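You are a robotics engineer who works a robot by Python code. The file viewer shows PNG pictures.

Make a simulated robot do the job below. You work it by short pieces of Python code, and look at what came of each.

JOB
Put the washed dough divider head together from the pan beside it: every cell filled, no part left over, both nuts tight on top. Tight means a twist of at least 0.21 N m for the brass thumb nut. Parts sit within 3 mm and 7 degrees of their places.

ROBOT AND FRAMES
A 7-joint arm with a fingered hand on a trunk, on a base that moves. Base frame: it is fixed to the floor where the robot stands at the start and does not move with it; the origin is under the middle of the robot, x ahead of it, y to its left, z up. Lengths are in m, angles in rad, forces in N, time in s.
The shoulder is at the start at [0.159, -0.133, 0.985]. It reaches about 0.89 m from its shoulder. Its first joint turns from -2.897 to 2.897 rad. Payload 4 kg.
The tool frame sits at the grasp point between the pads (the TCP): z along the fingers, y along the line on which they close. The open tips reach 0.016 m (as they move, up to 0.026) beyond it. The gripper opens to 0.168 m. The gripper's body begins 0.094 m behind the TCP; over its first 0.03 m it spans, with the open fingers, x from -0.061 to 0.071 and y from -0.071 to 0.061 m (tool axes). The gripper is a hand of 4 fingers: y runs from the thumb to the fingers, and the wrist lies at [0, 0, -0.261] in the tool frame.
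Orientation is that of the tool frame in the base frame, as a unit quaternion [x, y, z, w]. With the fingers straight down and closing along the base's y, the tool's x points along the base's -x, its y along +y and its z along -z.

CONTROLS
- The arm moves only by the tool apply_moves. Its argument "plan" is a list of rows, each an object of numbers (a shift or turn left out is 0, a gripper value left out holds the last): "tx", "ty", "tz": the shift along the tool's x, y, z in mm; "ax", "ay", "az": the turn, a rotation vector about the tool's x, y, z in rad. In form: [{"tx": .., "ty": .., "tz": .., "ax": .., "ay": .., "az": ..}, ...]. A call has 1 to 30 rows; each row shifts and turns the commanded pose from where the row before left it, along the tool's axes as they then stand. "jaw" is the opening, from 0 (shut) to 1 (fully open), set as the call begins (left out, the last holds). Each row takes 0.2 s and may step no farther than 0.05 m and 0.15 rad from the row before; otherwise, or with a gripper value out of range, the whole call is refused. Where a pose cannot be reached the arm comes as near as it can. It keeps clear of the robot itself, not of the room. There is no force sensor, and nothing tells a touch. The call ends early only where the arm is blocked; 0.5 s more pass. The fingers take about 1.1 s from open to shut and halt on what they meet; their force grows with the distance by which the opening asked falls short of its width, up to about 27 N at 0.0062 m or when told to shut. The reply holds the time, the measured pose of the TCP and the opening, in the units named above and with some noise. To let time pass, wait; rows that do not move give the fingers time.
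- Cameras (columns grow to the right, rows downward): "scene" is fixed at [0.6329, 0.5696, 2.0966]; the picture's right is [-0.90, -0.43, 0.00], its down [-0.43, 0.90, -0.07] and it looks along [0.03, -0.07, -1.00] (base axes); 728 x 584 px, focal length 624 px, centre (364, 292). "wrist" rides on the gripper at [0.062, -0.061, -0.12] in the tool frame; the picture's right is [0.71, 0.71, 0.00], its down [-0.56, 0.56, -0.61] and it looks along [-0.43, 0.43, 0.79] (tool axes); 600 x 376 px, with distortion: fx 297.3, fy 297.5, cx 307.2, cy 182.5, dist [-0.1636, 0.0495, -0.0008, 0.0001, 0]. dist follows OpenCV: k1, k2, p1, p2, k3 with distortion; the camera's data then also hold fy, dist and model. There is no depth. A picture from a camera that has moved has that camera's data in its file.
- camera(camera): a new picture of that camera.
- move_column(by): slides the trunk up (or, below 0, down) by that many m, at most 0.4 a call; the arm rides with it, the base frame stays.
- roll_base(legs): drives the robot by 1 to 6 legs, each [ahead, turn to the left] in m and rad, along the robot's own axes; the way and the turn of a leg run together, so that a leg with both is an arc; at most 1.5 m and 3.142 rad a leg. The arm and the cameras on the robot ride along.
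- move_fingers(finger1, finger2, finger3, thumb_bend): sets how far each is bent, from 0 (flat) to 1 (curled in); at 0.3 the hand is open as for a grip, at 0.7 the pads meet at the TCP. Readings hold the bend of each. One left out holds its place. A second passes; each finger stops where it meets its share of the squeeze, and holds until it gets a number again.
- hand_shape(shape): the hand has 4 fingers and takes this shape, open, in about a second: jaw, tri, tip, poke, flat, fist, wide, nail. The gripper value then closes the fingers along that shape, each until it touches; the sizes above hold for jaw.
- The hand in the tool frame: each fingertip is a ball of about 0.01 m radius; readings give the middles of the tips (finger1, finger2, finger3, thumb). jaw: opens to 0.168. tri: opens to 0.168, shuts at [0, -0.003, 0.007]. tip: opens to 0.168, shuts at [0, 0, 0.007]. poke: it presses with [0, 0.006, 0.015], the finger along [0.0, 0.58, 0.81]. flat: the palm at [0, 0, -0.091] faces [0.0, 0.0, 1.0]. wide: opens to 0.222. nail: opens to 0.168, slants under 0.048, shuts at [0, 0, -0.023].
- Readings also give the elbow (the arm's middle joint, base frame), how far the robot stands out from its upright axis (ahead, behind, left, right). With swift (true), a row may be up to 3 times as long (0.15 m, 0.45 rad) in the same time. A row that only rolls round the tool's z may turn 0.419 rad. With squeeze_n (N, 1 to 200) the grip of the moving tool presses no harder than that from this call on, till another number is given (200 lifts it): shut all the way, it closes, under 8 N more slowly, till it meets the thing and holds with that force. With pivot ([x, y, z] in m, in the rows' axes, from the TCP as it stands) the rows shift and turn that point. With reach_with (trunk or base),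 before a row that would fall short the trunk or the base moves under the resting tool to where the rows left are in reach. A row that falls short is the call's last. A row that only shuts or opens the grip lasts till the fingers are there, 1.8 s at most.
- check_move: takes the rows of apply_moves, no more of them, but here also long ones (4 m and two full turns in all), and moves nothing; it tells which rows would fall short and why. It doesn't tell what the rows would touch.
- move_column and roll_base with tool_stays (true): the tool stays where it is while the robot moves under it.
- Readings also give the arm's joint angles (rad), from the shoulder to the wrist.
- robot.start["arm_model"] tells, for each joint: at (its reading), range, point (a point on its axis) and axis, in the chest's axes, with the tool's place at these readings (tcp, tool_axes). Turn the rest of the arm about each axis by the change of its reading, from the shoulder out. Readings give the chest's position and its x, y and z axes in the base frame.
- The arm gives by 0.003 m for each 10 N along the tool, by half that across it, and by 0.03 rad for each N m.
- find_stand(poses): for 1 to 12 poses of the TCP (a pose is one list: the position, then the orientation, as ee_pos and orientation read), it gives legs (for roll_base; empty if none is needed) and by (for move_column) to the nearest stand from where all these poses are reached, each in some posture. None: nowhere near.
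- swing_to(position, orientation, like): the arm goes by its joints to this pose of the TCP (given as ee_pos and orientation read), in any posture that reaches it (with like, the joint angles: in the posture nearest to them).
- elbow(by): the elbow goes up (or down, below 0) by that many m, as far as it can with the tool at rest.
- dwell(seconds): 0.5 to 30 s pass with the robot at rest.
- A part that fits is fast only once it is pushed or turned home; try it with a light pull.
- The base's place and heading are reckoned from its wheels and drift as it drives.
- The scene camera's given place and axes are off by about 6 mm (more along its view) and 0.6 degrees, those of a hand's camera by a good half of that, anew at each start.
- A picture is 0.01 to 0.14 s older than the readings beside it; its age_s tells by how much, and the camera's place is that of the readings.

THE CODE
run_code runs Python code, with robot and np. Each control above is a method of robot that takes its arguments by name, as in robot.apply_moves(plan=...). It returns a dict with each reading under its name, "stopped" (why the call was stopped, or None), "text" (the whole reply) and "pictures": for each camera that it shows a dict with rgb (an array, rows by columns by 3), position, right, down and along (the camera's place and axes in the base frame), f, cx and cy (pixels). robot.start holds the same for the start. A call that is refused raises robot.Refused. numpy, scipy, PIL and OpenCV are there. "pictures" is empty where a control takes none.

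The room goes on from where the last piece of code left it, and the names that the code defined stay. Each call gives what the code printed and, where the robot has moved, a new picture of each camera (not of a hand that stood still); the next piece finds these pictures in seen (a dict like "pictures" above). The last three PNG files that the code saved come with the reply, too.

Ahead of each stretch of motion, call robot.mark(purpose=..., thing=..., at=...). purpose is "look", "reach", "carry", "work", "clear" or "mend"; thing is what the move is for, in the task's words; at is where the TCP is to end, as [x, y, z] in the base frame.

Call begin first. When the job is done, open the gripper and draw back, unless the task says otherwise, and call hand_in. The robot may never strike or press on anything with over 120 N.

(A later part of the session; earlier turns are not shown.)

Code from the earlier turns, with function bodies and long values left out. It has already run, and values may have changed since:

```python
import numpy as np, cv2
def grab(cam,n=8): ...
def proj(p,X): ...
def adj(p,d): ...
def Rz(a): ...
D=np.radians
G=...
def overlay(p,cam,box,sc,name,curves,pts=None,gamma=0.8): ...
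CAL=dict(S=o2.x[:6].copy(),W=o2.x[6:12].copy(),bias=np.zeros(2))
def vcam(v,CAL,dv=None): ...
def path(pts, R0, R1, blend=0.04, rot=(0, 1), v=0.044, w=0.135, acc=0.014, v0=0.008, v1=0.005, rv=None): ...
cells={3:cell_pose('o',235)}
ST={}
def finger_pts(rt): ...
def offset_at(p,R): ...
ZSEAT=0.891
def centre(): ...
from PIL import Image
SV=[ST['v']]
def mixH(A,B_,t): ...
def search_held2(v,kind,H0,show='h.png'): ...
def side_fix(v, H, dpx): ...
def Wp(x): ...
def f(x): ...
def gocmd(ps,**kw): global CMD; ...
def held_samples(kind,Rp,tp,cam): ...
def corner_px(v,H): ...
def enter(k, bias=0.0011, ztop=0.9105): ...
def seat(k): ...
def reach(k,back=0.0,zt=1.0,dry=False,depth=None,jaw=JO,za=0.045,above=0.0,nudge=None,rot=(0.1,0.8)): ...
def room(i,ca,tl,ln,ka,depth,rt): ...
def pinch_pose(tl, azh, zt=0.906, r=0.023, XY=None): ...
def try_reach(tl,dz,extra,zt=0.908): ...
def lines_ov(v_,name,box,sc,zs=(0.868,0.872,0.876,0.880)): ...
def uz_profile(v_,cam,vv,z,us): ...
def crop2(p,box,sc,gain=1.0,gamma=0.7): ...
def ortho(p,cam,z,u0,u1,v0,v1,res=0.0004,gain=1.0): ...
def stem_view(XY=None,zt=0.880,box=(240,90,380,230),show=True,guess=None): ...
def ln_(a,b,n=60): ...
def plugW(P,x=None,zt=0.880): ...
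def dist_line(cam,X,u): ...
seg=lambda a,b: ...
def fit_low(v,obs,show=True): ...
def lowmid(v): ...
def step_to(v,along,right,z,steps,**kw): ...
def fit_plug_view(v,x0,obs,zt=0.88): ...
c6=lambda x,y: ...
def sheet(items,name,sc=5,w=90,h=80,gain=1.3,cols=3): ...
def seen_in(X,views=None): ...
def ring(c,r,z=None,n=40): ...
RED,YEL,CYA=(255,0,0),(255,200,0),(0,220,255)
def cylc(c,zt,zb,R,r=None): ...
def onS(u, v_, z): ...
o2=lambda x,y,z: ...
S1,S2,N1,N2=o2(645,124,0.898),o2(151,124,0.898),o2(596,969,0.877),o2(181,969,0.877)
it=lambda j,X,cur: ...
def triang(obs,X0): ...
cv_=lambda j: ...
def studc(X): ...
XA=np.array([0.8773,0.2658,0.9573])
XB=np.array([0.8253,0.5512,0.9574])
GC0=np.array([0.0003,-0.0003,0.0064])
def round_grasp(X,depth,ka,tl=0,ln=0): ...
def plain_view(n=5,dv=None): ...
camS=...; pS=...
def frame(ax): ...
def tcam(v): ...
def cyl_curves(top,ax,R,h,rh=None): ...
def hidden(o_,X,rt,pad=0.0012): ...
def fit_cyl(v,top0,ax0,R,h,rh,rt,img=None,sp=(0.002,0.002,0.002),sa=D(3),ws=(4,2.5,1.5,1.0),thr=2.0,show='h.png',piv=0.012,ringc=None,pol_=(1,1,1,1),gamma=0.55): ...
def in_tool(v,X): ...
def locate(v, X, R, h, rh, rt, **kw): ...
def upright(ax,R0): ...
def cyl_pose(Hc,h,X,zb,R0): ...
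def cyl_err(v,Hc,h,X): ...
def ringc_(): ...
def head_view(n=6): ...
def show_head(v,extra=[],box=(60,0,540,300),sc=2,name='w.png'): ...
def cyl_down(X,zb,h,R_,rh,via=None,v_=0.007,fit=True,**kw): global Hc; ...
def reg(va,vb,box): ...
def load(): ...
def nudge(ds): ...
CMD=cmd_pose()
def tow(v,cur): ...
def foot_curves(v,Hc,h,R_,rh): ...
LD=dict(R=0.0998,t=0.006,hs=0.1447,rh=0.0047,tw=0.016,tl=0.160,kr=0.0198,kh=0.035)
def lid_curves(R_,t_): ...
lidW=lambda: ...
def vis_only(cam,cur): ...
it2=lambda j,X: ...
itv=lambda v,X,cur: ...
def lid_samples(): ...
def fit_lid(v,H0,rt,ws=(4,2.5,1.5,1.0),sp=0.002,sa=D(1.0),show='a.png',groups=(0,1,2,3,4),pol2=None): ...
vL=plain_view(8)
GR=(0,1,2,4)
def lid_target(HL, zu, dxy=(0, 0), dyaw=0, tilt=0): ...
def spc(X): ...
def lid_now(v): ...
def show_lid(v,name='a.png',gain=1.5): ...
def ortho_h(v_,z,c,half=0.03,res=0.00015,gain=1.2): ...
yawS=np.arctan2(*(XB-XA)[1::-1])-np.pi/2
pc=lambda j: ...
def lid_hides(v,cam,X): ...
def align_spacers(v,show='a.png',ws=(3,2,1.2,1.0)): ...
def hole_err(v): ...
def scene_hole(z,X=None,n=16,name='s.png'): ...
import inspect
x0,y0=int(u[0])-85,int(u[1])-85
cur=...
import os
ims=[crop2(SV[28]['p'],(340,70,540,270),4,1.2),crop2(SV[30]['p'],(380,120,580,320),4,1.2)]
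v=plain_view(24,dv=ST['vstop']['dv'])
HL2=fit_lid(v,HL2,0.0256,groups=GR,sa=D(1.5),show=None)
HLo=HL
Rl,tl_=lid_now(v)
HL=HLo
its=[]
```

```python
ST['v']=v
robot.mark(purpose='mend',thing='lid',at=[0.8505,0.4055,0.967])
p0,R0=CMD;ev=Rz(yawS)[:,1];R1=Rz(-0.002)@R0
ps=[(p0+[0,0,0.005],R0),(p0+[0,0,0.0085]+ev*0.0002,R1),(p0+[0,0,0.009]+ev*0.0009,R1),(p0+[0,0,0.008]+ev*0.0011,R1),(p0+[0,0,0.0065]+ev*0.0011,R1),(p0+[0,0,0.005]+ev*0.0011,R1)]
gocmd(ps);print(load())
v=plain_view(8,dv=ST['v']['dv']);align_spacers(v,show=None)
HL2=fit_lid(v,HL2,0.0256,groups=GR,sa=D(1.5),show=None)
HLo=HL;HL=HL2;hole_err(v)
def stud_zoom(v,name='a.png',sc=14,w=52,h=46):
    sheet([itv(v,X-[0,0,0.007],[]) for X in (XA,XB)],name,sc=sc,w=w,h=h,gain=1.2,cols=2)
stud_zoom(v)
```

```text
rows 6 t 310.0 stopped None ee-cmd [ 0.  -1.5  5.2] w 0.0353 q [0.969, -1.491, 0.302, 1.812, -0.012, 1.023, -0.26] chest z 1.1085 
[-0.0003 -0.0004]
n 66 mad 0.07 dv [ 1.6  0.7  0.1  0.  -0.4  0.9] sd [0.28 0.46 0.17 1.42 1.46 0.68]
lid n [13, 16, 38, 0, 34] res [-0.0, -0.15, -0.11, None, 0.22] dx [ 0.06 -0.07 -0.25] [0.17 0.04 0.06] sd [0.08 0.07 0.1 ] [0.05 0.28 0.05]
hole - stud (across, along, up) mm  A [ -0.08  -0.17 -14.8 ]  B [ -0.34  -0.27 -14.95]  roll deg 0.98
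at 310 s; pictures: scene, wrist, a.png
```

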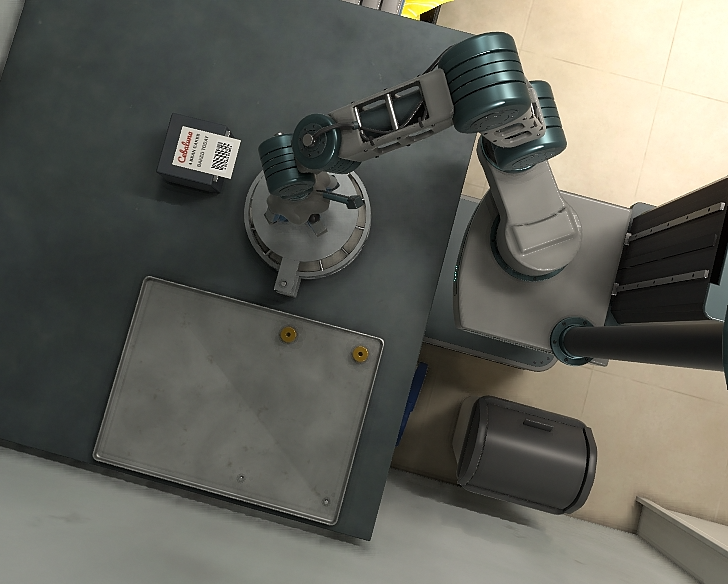

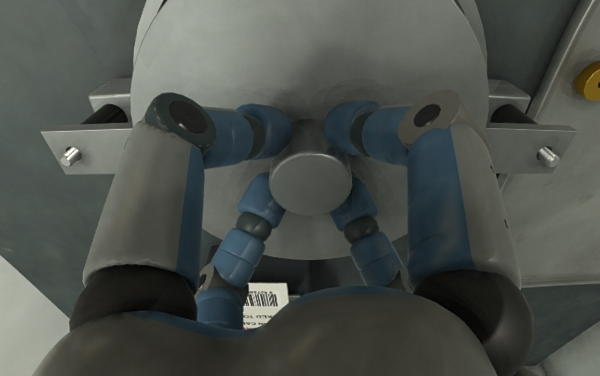

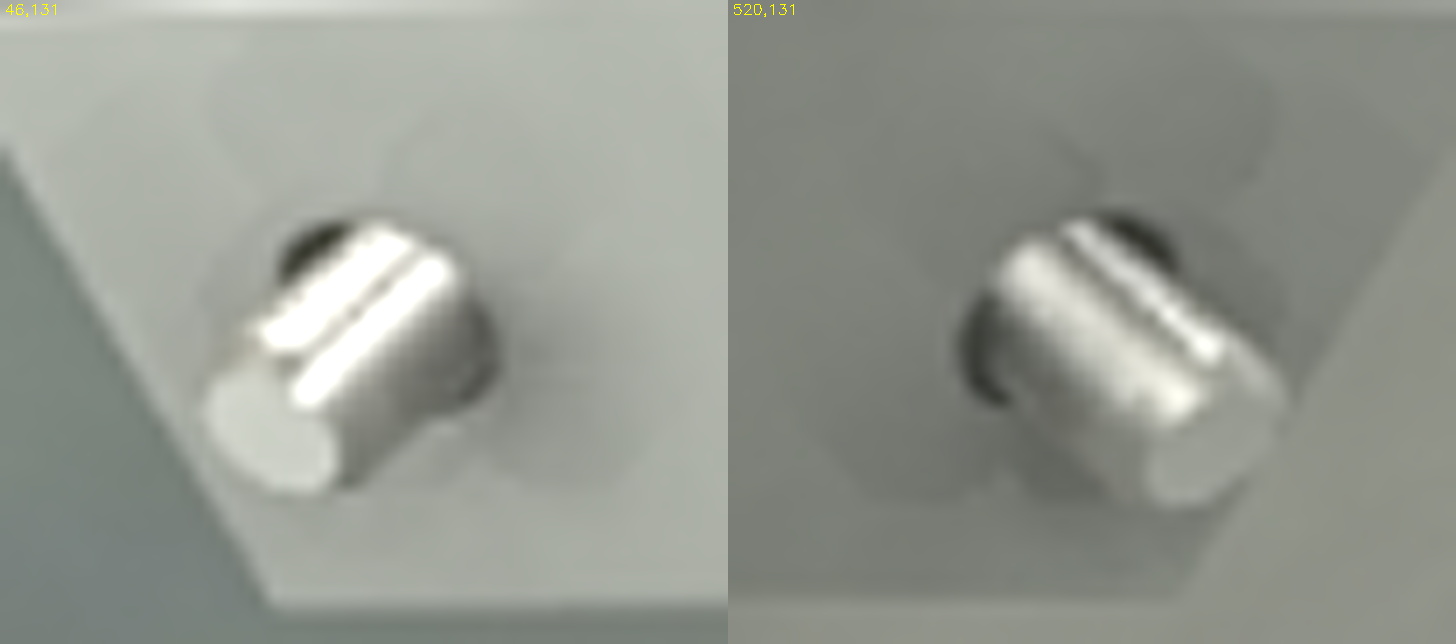

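```python
v=plain_view(30,dv=v['dv']);ST['v2']=v
def lid_ortho(v,H,s_,dz=0,half=0.022,res=0.00007,cx=(0,0),raw=False,gain=1.2):
    cam=tcam(v);xs=np.arange(-half,half,res);Xg,Yg=np.meshgrid(xs,xs[::-1])
    P=np.c_[Xg.ravel()+cx[0],Yg.ravel()+s_*LD['hs']+cx[1],0*Xg.ravel()+dz]
    u=proj(cam,P@H[0].T+H[1])-0.5
    a=cv2.remap(np.asarray(v['p']['rgb'],np.float32),u[:,0].reshape(Xg.shape).astype(np.float32),u[:,1].reshape(Xg.shape).astype(np.float32),cv2.INTER_CUBIC)
    if raw: return a
    im=(255*np.clip(a*gain/255,0,1)**0.7).astype(np.uint8).copy();n=len(xs)
    for r_,c_ in ((0.0047,(0,255,0)),):
        cv2.circle(im,(int((half-cx[0])/res*16),int((half+cx[1])/res*16)),int(r_/res*16),c_,1,cv2.LINE_AA,4)
    for s2 in (-1,1): im[:,int((half+s2*0.016)/res)][::4]=(255,0,0)
    im[int((half-s_*0.015)/res)][::4]=(255,0,0)
    return im
rows=[np.hstack([lid_ortho(vv_,H_,s_,res=0.00008) for vv_,H_ in ((SV[36],HLo),(ST['v'],HL),(v,HL))]) for s_ in (1,-1)]
Image.fromarray(np.vstack(rows)).save('a.png')
scene_hole(0.9487,n=24,name='b.png')
```

```text
scene: hole - stud mm [-0.21 -0.35] r 0.0057 12
at 310 s; pictures: a.png, b.png
```

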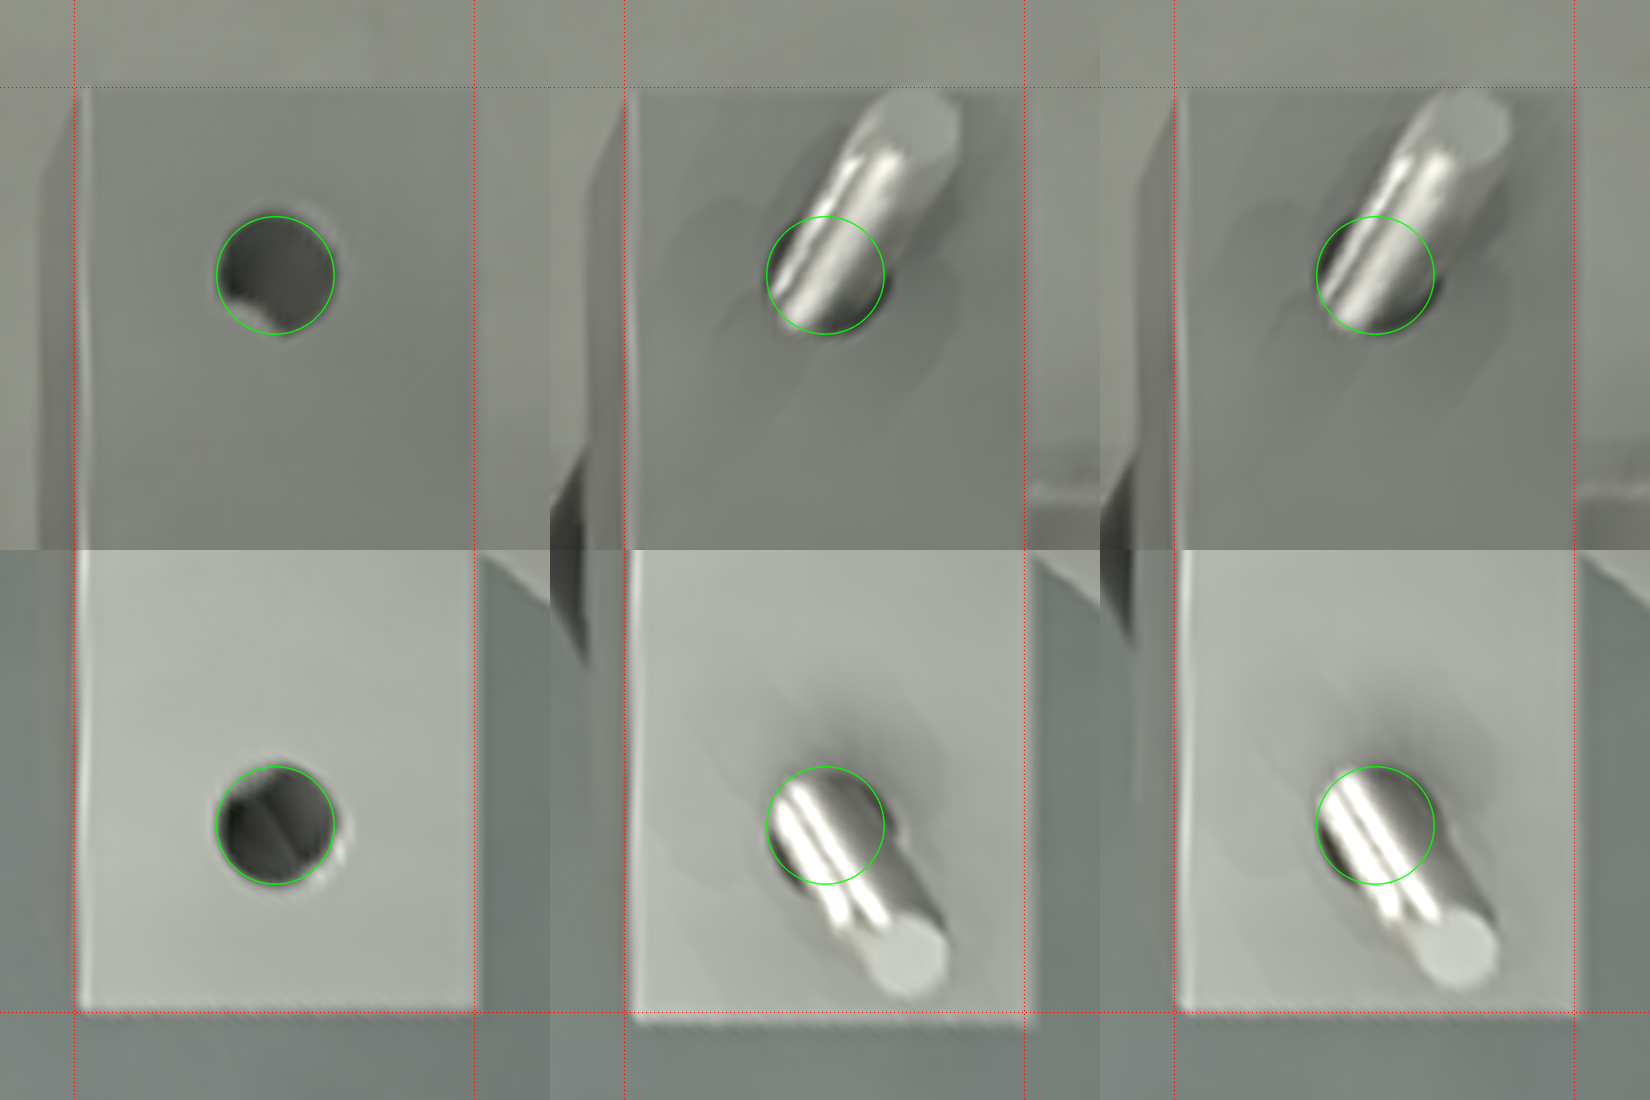

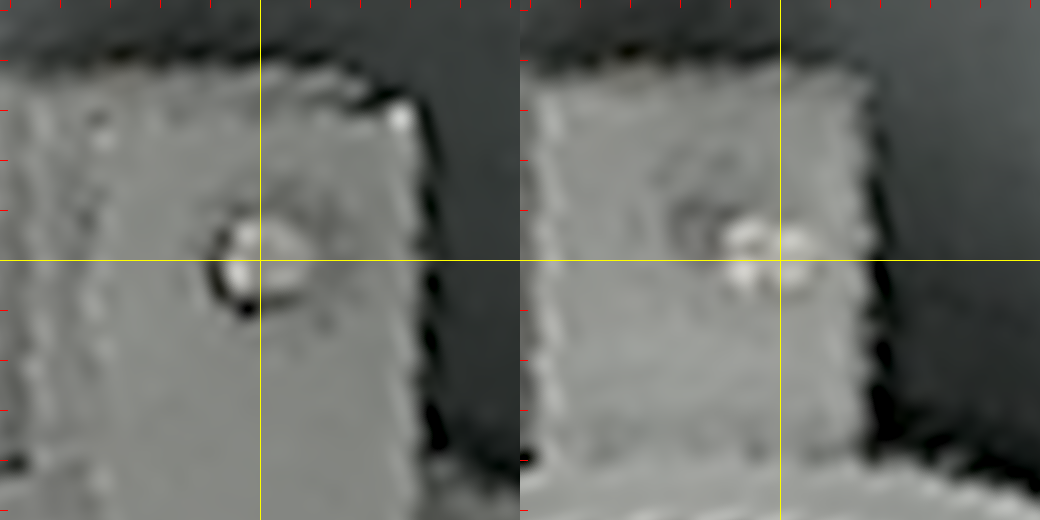

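```python
def tip_off(v,H,h0=0.0099,name='a.png'):
    cam=tcam(v);c=H[0].T@(cam['position']-H[1]);res=0.00008;half=0.022;out=[];ims=[]
    for s_ in (-1,1):
        a=lid_ortho(v,H,s_,res=res,raw=True).mean(2);n=a.shape[0];gy,gx=np.gradient(cv2.GaussianBlur(a,(0,0),2.5));gy=-gy
        ix=lambda x,y:((x+half)/res,(half-res-y)/res)
        def smp(g,x,y): i,j=ix(x,y);return cv2.remap(g.astype(np.float32),np.atleast_2d(i).astype(np.float32),np.atleast_2d(j).astype(np.float32),cv2.INTER_LINEAR)
        ds=np.arange(-0.0015,0.0015,0.00002);t=np.linspace(-0.013,-0.002,30)
        ye=ds[np.argmax([abs(smp(gy,t,0*t+s_*0.015+d).mean()) for d in ds])]
        t=s_*np.linspace(-0.008,0.010,30);xe=ds[np.argmax([abs(smp(gx,0*t+0.016+d,t).mean()) for d in ds])]
        s=c[2]/(c[2]-h0);p=c[:2]+(np.array([0,s_*LD['hs']])-c[:2])*s-[0,s_*LD['hs']];dirn=np.arctan2(p[1],p[0])
        aa=dirn+D(np.linspace(-100,100,50));best=(-1,)
        for dx in np.arange(-0.002,0.002,0.00005):
            for dy in np.arange(-0.002,0.002,0.00005):
                x=p[0]+dx+0.0032*s*np.cos(aa);y=p[1]+dy+0.0032*s*np.sin(aa)
                sc_=np.minimum(-(smp(gx,x,y)*np.cos(aa)+smp(gy,x,y)*np.sin(aa)),3).mean()
                if sc_>best[0]: best=(sc_,p[0]+dx,p[1]+dy)
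        out.append((best[1],best[2],xe,ye))
        im=lid_ortho(v,H,s_,res=res);i,j=ix(best[1],best[2]);cv2.circle(im,(int(i*16),int(j*16)),int(0.0032*s/res*16),(255,0,0),1,cv2.LINE_AA,4);ims.append(im)
    Image.fromarray(np.hstack(ims)).save(name)
    o=np.array(out);print('tips and edges mm',(o*1e3).round(2).tolist())
    q=o[:,:2]-o[:,2:]+EDGE0;s=1+(q[1,1]-q[0,1])/(2*LD['hs']);h=c[2]*(1-1/s)
    e=[-(c[:2]+(q[k]+[0,s_*LD['hs']]-c[:2])/s-[0,s_*LD['hs']]) for k,s_ in enumerate((-1,1))]
    print('protrusion %.2f'%(h*1e3),'hole - stud A',(e[0]*1e3).round(2),'B',(e[1]*1e3).round(2));return np.array(e),o
EDGE0=np.zeros((2,2))
e,o=tip_off(SV[36],HLo,name='b.png')
e,o=tip_off(ST['v'],HL,name='b.png');e,o=tip_off(v,HL)
```

```text
tips and edges mm [[6.95, -11.77, 0.24, 0.12], [7.55, 10.05, 0.24, -0.04]]
protrusion 9.95 hole - stud A [0.02 0.99] B [-0.54  0.99]
tips and edges mm [[6.43, -10.24, 0.56, -0.84], [7.13, 11.8, 0.24, -0.36]]
protrusion 9.70 hole - stud A [ 0.76 -1.17] B [-0.19 -1.17]
tips and edges mm [[6.28, -9.59, 0.32, -0.12], [7.03, 11.6, 0.24, -0.2]]
protrusion 9.58 hole - stud A [ 0.59 -0.97] B [-0.19 -0.97]
at 310 s; pictures: b.png, a.png
```

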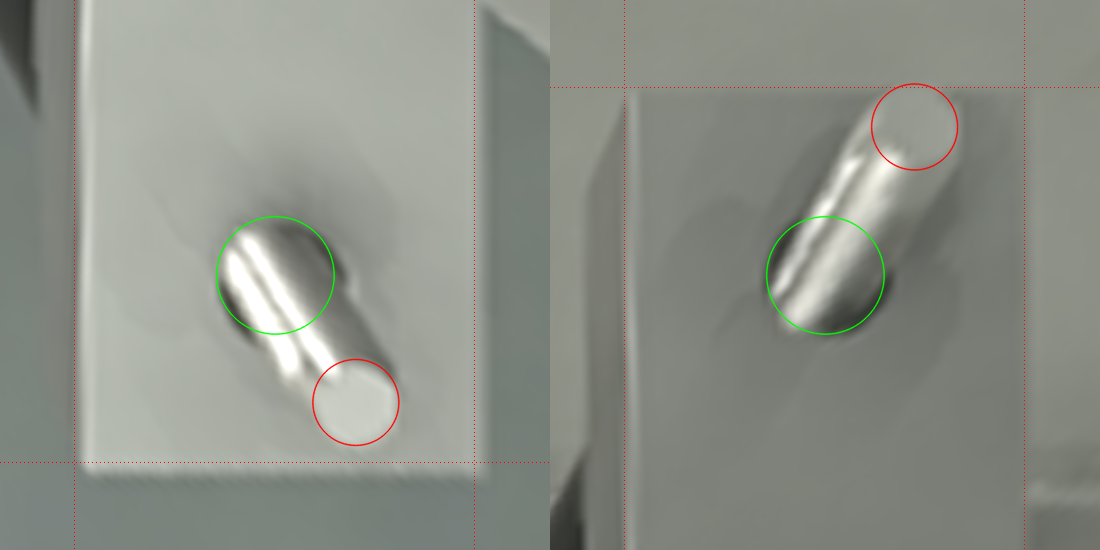

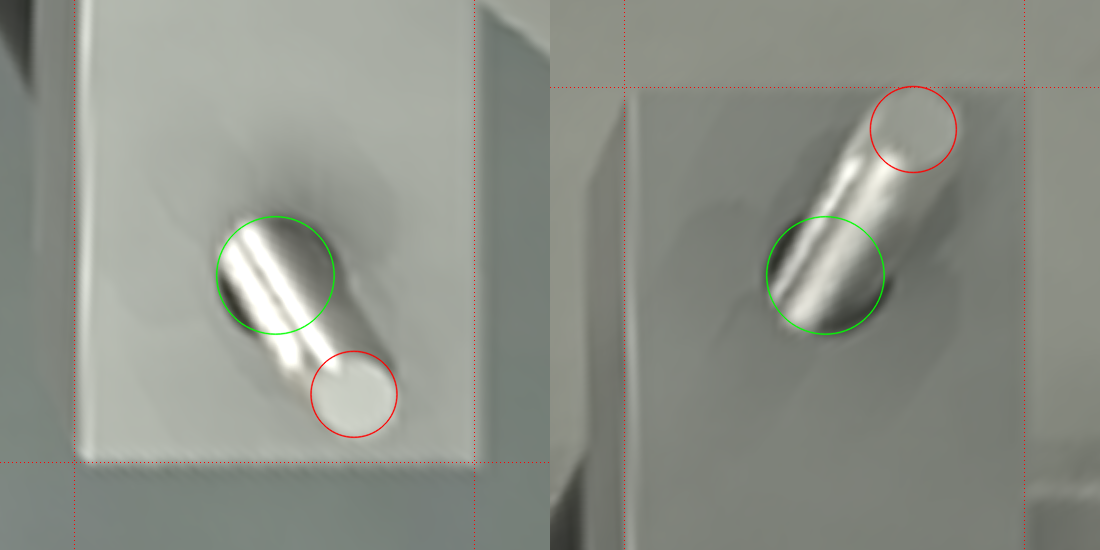

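```python
EDGE0=np.array([[0.00024,0.00012],[0.00024,-0.00004]])
p0,R0=CMD;R1=Rz(-0.0015)@R0
gocmd([(p0+[0,0,0.003],R0),(p0+[0,0,0.0055],R1),(p0+[0,0,0.0062],R1)]);print(load())
v=plain_view(16,dv=v['dv']);align_spacers(v,show=None)
HL=fit_lid(v,HL,0.0256,groups=GR,sa=D(1.5),show=None);hole_err(v)
e,o=tip_off(v,HL,h0=0.0085)
```

```text
rows 3 t 311.1 stopped None ee-cmd [-0.3 -1.3  1.3] w 0.0352 q [0.969, -1.489, 0.295, 1.813, -0.014, 1.03, -0.258] chest z 1.1068 
[0.0005 0.0002]
n 69 mad 0.04 dv [ 1.1  1.4  0.6  0.1 -0.4  1.3] sd [0.28 0.46 0.16 1.42 1.45 0.67]
lid n [14, 17, 36, 0, 33] res [-0.21, -0.17, -0.14, None, 0.18] dx [ 0.01  0.07 -0.37] [ 0.03  0.13 -0.21] sd [0.08 0.07 0.12] [0.06 0.31 0.05]
hole - stud (across, along, up) mm  A [ -1.15  -0.25 -13.7 ]  B [ -0.45  -0.35 -14.05]  roll deg 1.37
tips and edges mm [[6.77, -8.17, 0.24, -0.12], [6.52, 10.63, 0.08, -0.2]]
protrusion 8.51 hole - stud A [-0.89 -1.22] B [-0.8  -1.22]
at 311 s; pictures: scene, wrist, a.png
```

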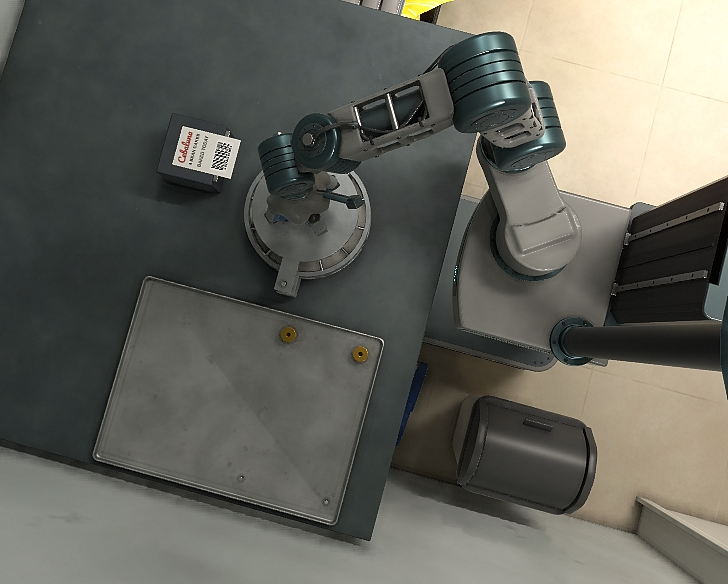

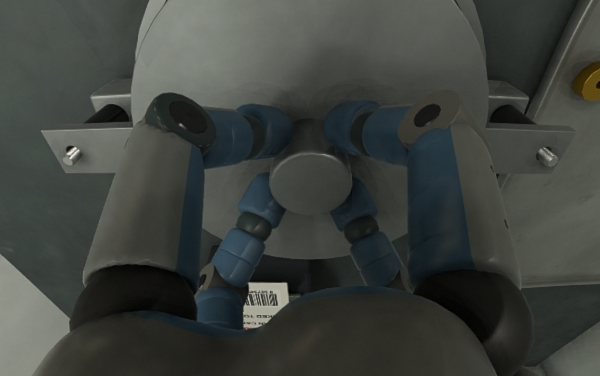

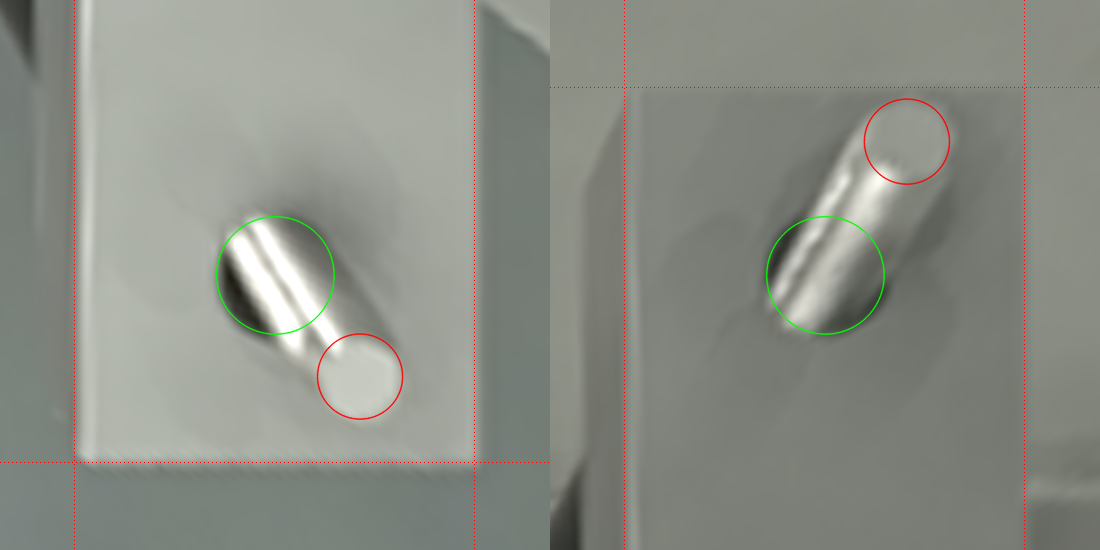

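```python
d=Rz(yawS)@np.array([0.75,1.3,0])
nudge([d*0.6,d]);print(load())
v=plain_view(16,dv=v['dv']);align_spacers(v,show=None)
HL=fit_lid(v,HL,0.0256,groups=GR,sa=D(1.5),show=None);hole_err(v)
e,o=tip_off(v,HL,h0=0.0085)
```

```text
rows 2 t 312.0 stopped None ee-cmd [ 1.7 -1.7  2. ] w 0.0352 q [0.963, -1.484, 0.295, 1.805, -0.016, 1.037, -0.258] chest z 1.1068 
[0.0004 0.0001]
n 71 mad 0.08 dv [ 1.2  1.4  0.3  0.1 -0.2 -1. ] sd [0.28 0.47 0.17 1.42 1.43 0.67]
lid n [13, 12, 38, 0, 34] res [-0.33, -0.23, -0.1, None, 0.06] dx [-0.21  0.01  0.01] [-0.04 -0.14  0.03] sd [0.08 0.07 0.12] [0.06 0.31 0.05]
hole - stud (across, along, up) mm  A [  0.06   0.94 -11.7 ]  B [  0.48   0.84 -12.34]  roll deg 1.21
tips and edges mm [[4.02, -7.25, 0.56, 0.12], [4.37, 7.47, 0.24, 0.04]]
protrusion 6.75 hole - stud A [0.78 0.03] B [0.15 0.03]
at 312 s; pictures: scene, wrist, a.png
```

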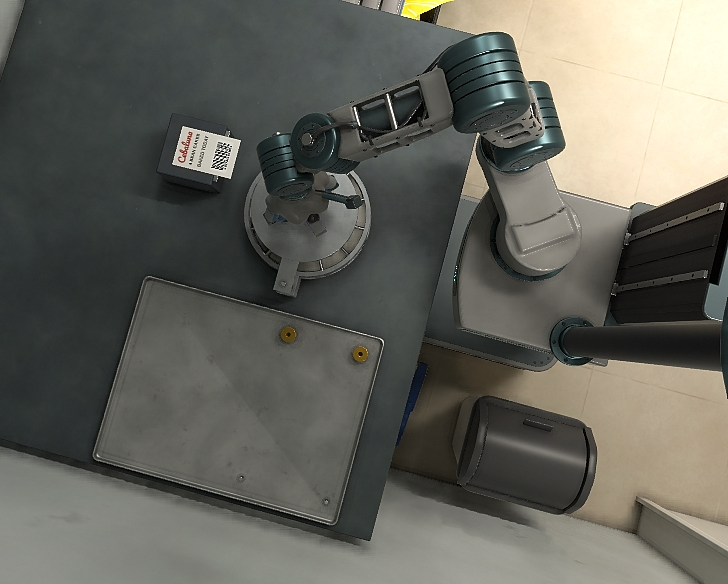

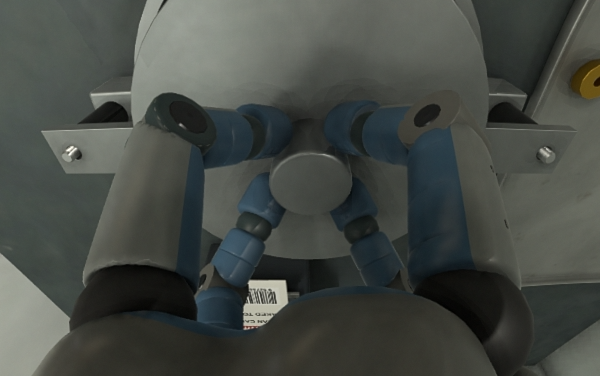

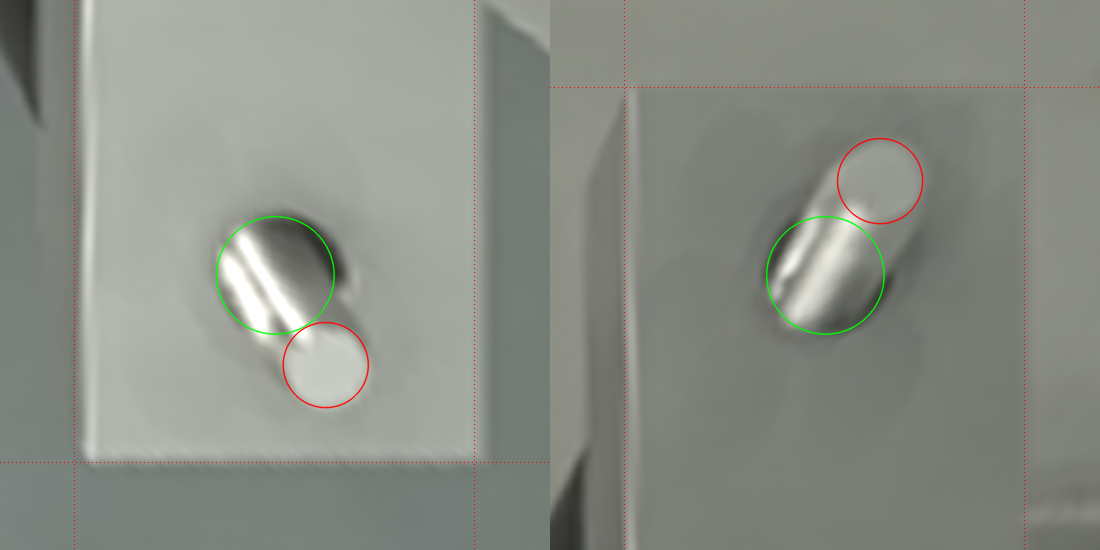

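```python
robot.mark(purpose='carry',thing='lid',at=[0.8505,0.4055,0.9625])
d=Rz(yawS)@np.array([-0.15,0,0])
nudge([(d[0],d[1],-1.5),(d[0],d[1],-3),(d[0],d[1],-4.5),(d[0],d[1],-6)]);print(load())
v=plain_view(16,dv=v['dv']);align_spacers(v,show=None)
HL=fit_lid(v,HL,0.0256,groups=GR,sa=D(1.5),show=None);he=hole_err(v)
e,o=tip_off(v,HL,h0=-he[:,2].mean()-0.0053)
```

```text
rows 4 t 313.3 stopped None ee-cmd [ 0.3 -1.4  4.7] w 0.0353 q [0.962, -1.485, 0.3, 1.812, -0.012, 1.025, -0.255] chest z 1.1089 
[-0.0001 -0.0003]
n 63 mad 0.08 dv [ 1.9  0.6  0.1 -0.  -0.5  0.8] sd [0.28 0.47 0.17 1.43 1.45 0.68]
lid n [16, 15, 37, 0, 33] res [-0.16, -0.03, -0.11, None, 0.14] dx [ 0.06 -0.05  0.37] [ 0.03 -0.2   0.07] sd [0.08 0.07 0.13] [0.06 0.33 0.05]
hole - stud (across, along, up) mm  A [ -0.43   1.52 -14.81]  B [ -0.28   1.42 -14.66]  roll deg 0.92
tips and edges mm [[6.83, -11.65, 0.48, 0.04], [6.98, 9.62, 0.08, -0.28]]
protrusion 9.67 hole - stud A [0.01 0.93] B [-0.5   0.93]
at 313 s; pictures: scene, wrist, a.png
```

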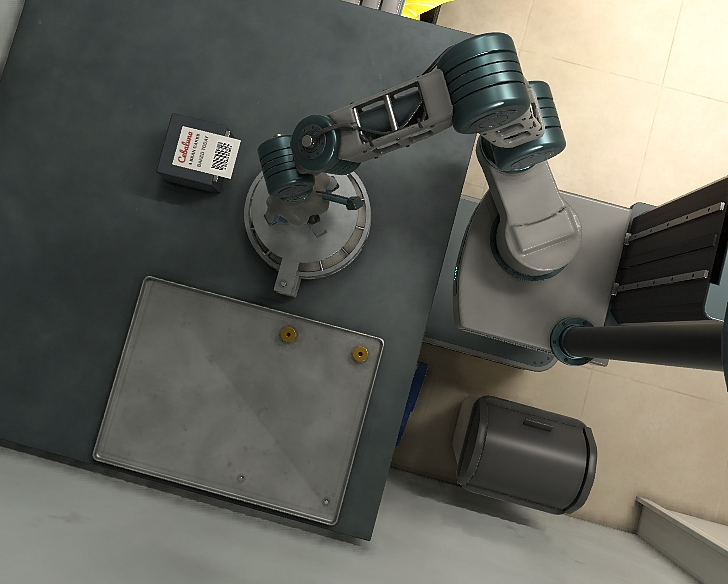

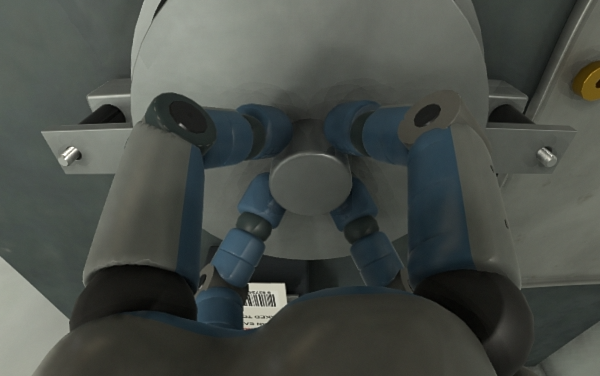

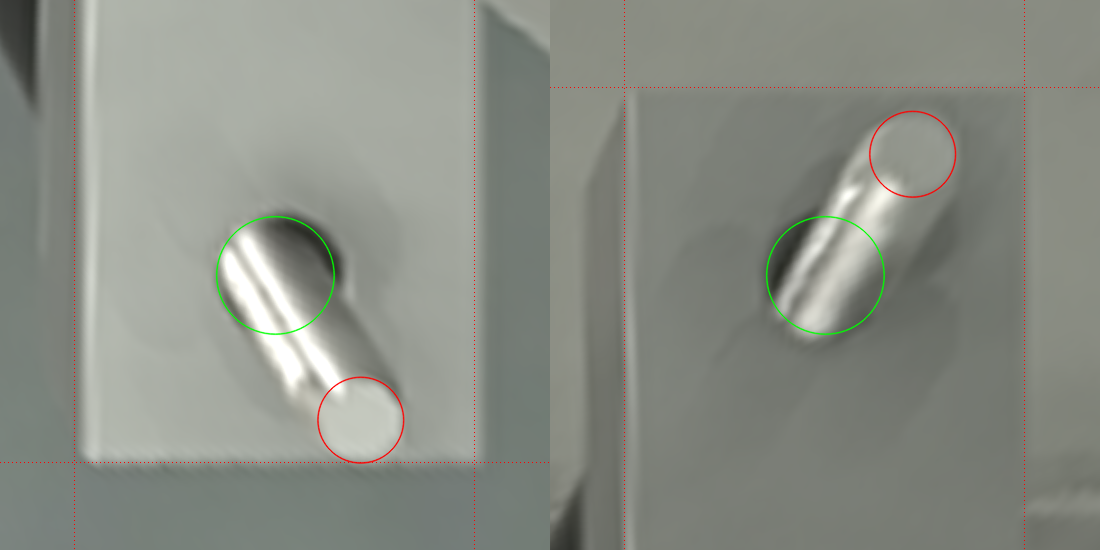

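```python
robot.mark(purpose='mend',thing='lid',at=[0.8505,0.4055,0.968])
Rs=Rz(yawS)
nudge([Rs@np.array([0.25*min(1,k/3),-0.25*k,min(1.2,0.6*k)]) for k in range(1,8)]);print(load())
def lid_meas(n=16):
    global v,HL
    v=plain_view(n,dv=v['dv']);align_spacers(v,show=None)
    HL=fit_lid(v,HL,0.0256,groups=GR,sa=D(1.5),show=None);he=hole_err(v)
    return tip_off(v,HL,h0=-he[:,2].mean()-0.0053)
e,o=lid_meas()
```

```text
rows 7 t 315.3 stopped None ee-cmd [-0.3 -0.9 -0.2] w 0.0353 q [0.965, -1.484, 0.304, 1.817, -0.016, 1.018, -0.26] chest z 1.1087 
[0.0003 0.0002]
n 62 mad 0.06 dv [ 0.7  1.1 -0.4  0.2 -0.3 -0.9] sd [0.28 0.46 0.16 1.42 1.46 0.68]
lid n [15, 14, 36, 0, 33] res [-0.24, -0.15, -0.13, None, 0.09] dx [-0.02  0.16 -0.38] [0.17 0.22 0.06] sd [0.08 0.07 0.11] [0.05 0.29 0.04]
hole - stud (across, along, up) mm  A [  0.18  -0.19 -19.28]  B [ -0.12  -0.29 -18.54]  roll deg 1.33
tips and edges mm [[8.93, -14.94, 0.16, 0.04], [8.98, 15.71, 0.32, -0.12]]
protrusion 13.43 hole - stud A [ 0.43 -0.28] B [ 0.53 -0.28]
at 315 s; pictures: scene, wrist, a.png
```

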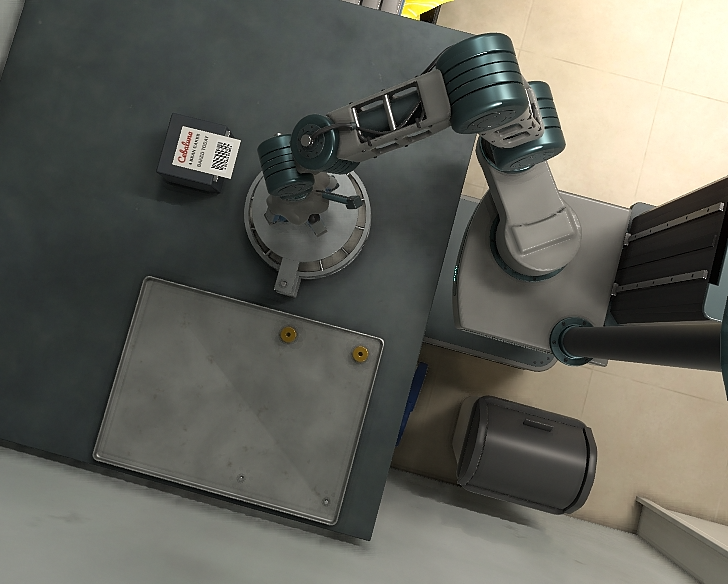

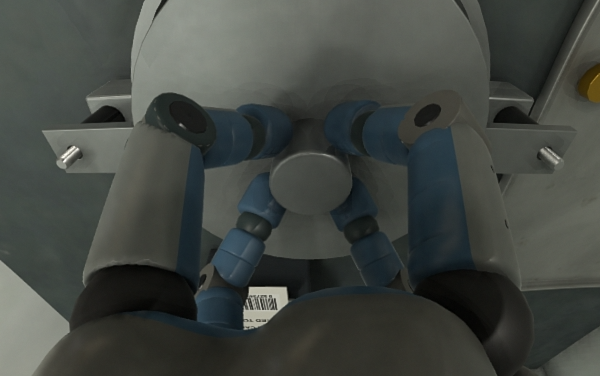

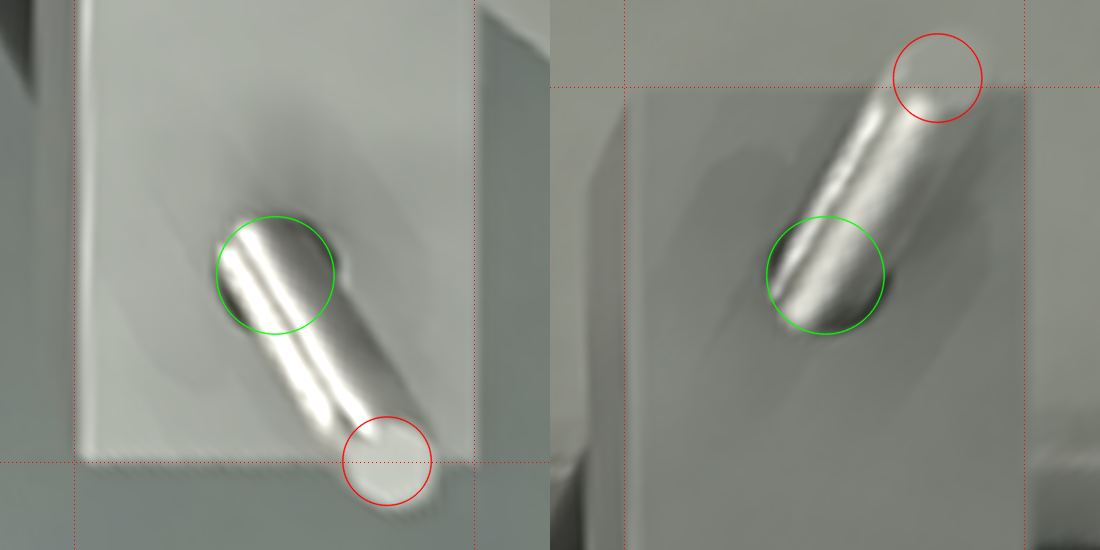

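```python
robot.mark(purpose='carry',thing='lid',at=[0.8505,0.4055,0.9625])
nudge([(0,0,-2),(0,0,-4.2),(0,0,-5.8),(0,0,-6.6)]);print(load())
v=plain_view(12,dv=v['dv']);align_spacers(v,show=None)
HL=fit_lid(v,HL,0.0256,groups=GR,sa=D(1.5),show=None);he=hole_err(v);show_lid(v)
```

```text
rows 4 t 316.6 stopped None ee-cmd [ 0.3 -1.   2.5] w 0.0353 q [0.965, -1.485, 0.312, 1.826, -0.01, 0.997, -0.262] chest z 1.1089 
[-0.0001  0.    ]
n 59 mad 0.06 dv [ 1.  -1.   0.2 -0.2 -0.3  1.3] sd [0.28 0.46 0.16 1.42 1.46 0.69]
lid n [18, 16, 38, 0, 34] res [-0.22, -0.13, -0.02, None, -0.0] dx [ 0.04 -0.04  0.06] [-0.14 -0.76 -0.18] sd [0.08 0.07 0.1 ] [0.05 0.28 0.05]
hole - stud (across, along, up) mm  A [  0.46  -0.36 -23.27]  B [  1.1   -0.46 -22.57]  roll deg 0.28
at 317 s; pictures: scene, wrist, a.png
```

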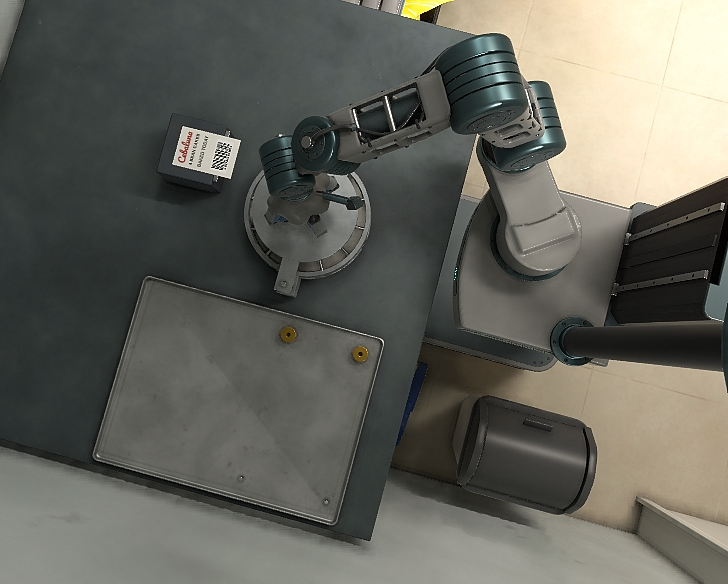

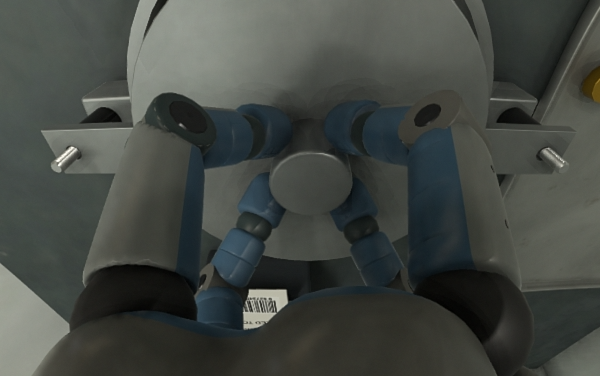

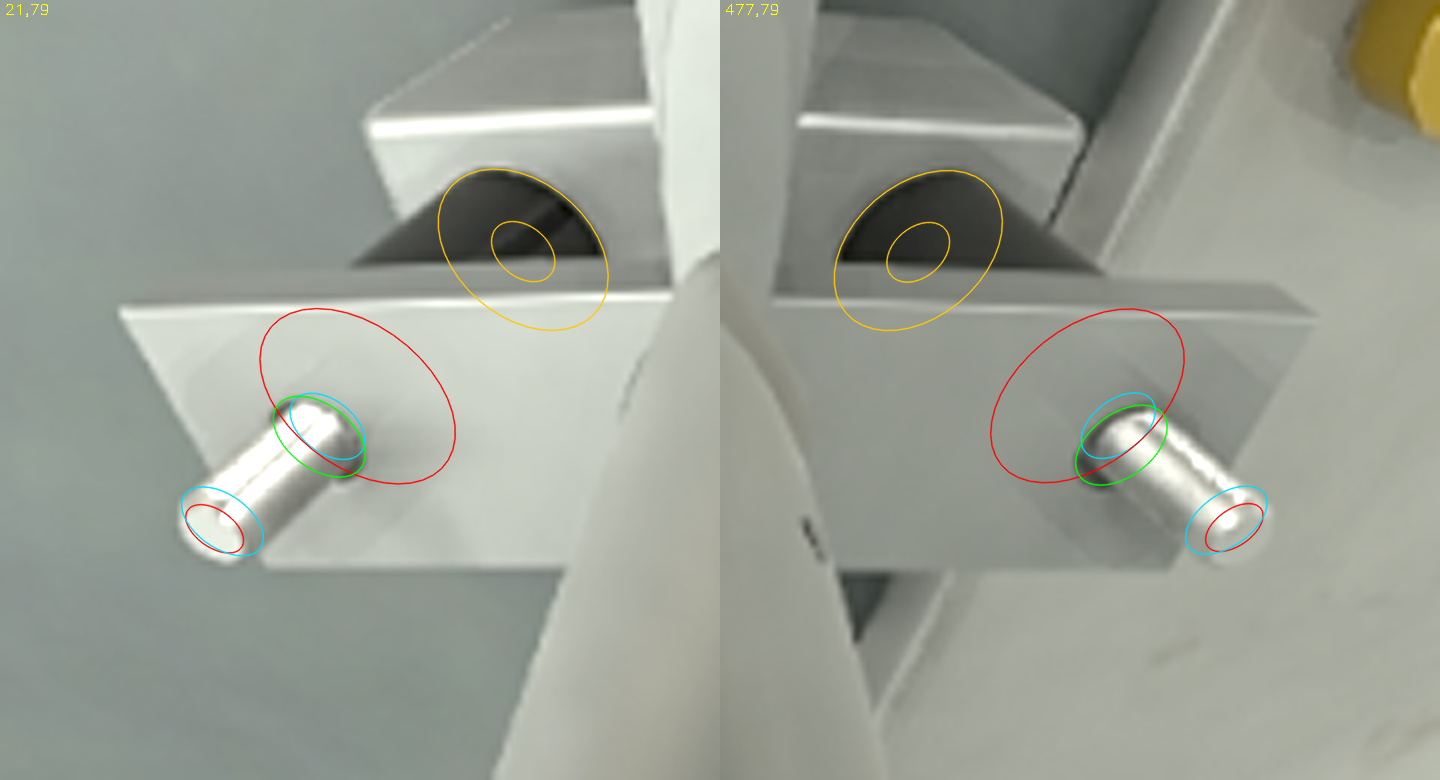

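```python
ST['vlid']=v;SV.append(v)
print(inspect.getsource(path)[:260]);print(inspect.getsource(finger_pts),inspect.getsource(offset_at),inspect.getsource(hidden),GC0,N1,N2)
pq=grab('scene',16);camq=adj(pq,CAL['S'])
def ncur(X,zt=0.8795,th=0.010,R=0.015): return [(ring(X,R,zt),RED),(ring(X,R,zt-th),CYA),(ring(X,0.004,zt),RED)]
its=[(pq,camq,N1,ncur(N1)),(pq,camq,N2,ncur(N2))]
sheet(its,'a.png',sc=16,w=36,h=36,gain=1.0,cols=2)
its=[itv(SV[35],N2,ncur(N2)),itv(SV[30],N2,ncur(N2)),itv(SV[28],N2,ncur(N2)),itv(SV[36],N1,ncur(N1))]
its+=[(a,b,c,[]) for a,b,c,d in its]
sheet(its,'b.png',sc=6,w=70,h=80,gain=1.0,cols=4)
```

```text
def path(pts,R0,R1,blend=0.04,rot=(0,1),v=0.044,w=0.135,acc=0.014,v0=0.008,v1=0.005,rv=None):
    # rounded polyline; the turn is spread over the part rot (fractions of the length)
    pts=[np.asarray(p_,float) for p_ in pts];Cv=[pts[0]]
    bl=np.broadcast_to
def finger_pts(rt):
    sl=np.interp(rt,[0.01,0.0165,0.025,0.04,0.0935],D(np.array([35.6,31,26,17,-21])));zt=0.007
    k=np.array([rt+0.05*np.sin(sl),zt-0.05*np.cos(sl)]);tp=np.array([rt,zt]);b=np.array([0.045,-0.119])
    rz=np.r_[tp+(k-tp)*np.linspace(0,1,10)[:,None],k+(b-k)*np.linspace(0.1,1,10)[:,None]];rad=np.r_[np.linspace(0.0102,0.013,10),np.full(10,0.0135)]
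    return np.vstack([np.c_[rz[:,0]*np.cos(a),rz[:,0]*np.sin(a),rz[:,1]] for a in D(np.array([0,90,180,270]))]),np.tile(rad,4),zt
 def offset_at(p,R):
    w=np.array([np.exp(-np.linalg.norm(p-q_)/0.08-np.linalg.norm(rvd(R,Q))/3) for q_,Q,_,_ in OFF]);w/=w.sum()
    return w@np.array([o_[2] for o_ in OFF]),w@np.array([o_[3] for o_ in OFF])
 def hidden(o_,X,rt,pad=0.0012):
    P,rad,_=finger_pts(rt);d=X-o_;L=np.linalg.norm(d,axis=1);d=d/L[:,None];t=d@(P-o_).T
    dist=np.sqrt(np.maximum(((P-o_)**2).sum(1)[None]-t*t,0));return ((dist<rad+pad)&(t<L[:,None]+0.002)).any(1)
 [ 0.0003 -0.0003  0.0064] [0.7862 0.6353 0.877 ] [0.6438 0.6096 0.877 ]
at 317 s; pictures: a.png, b.png
```

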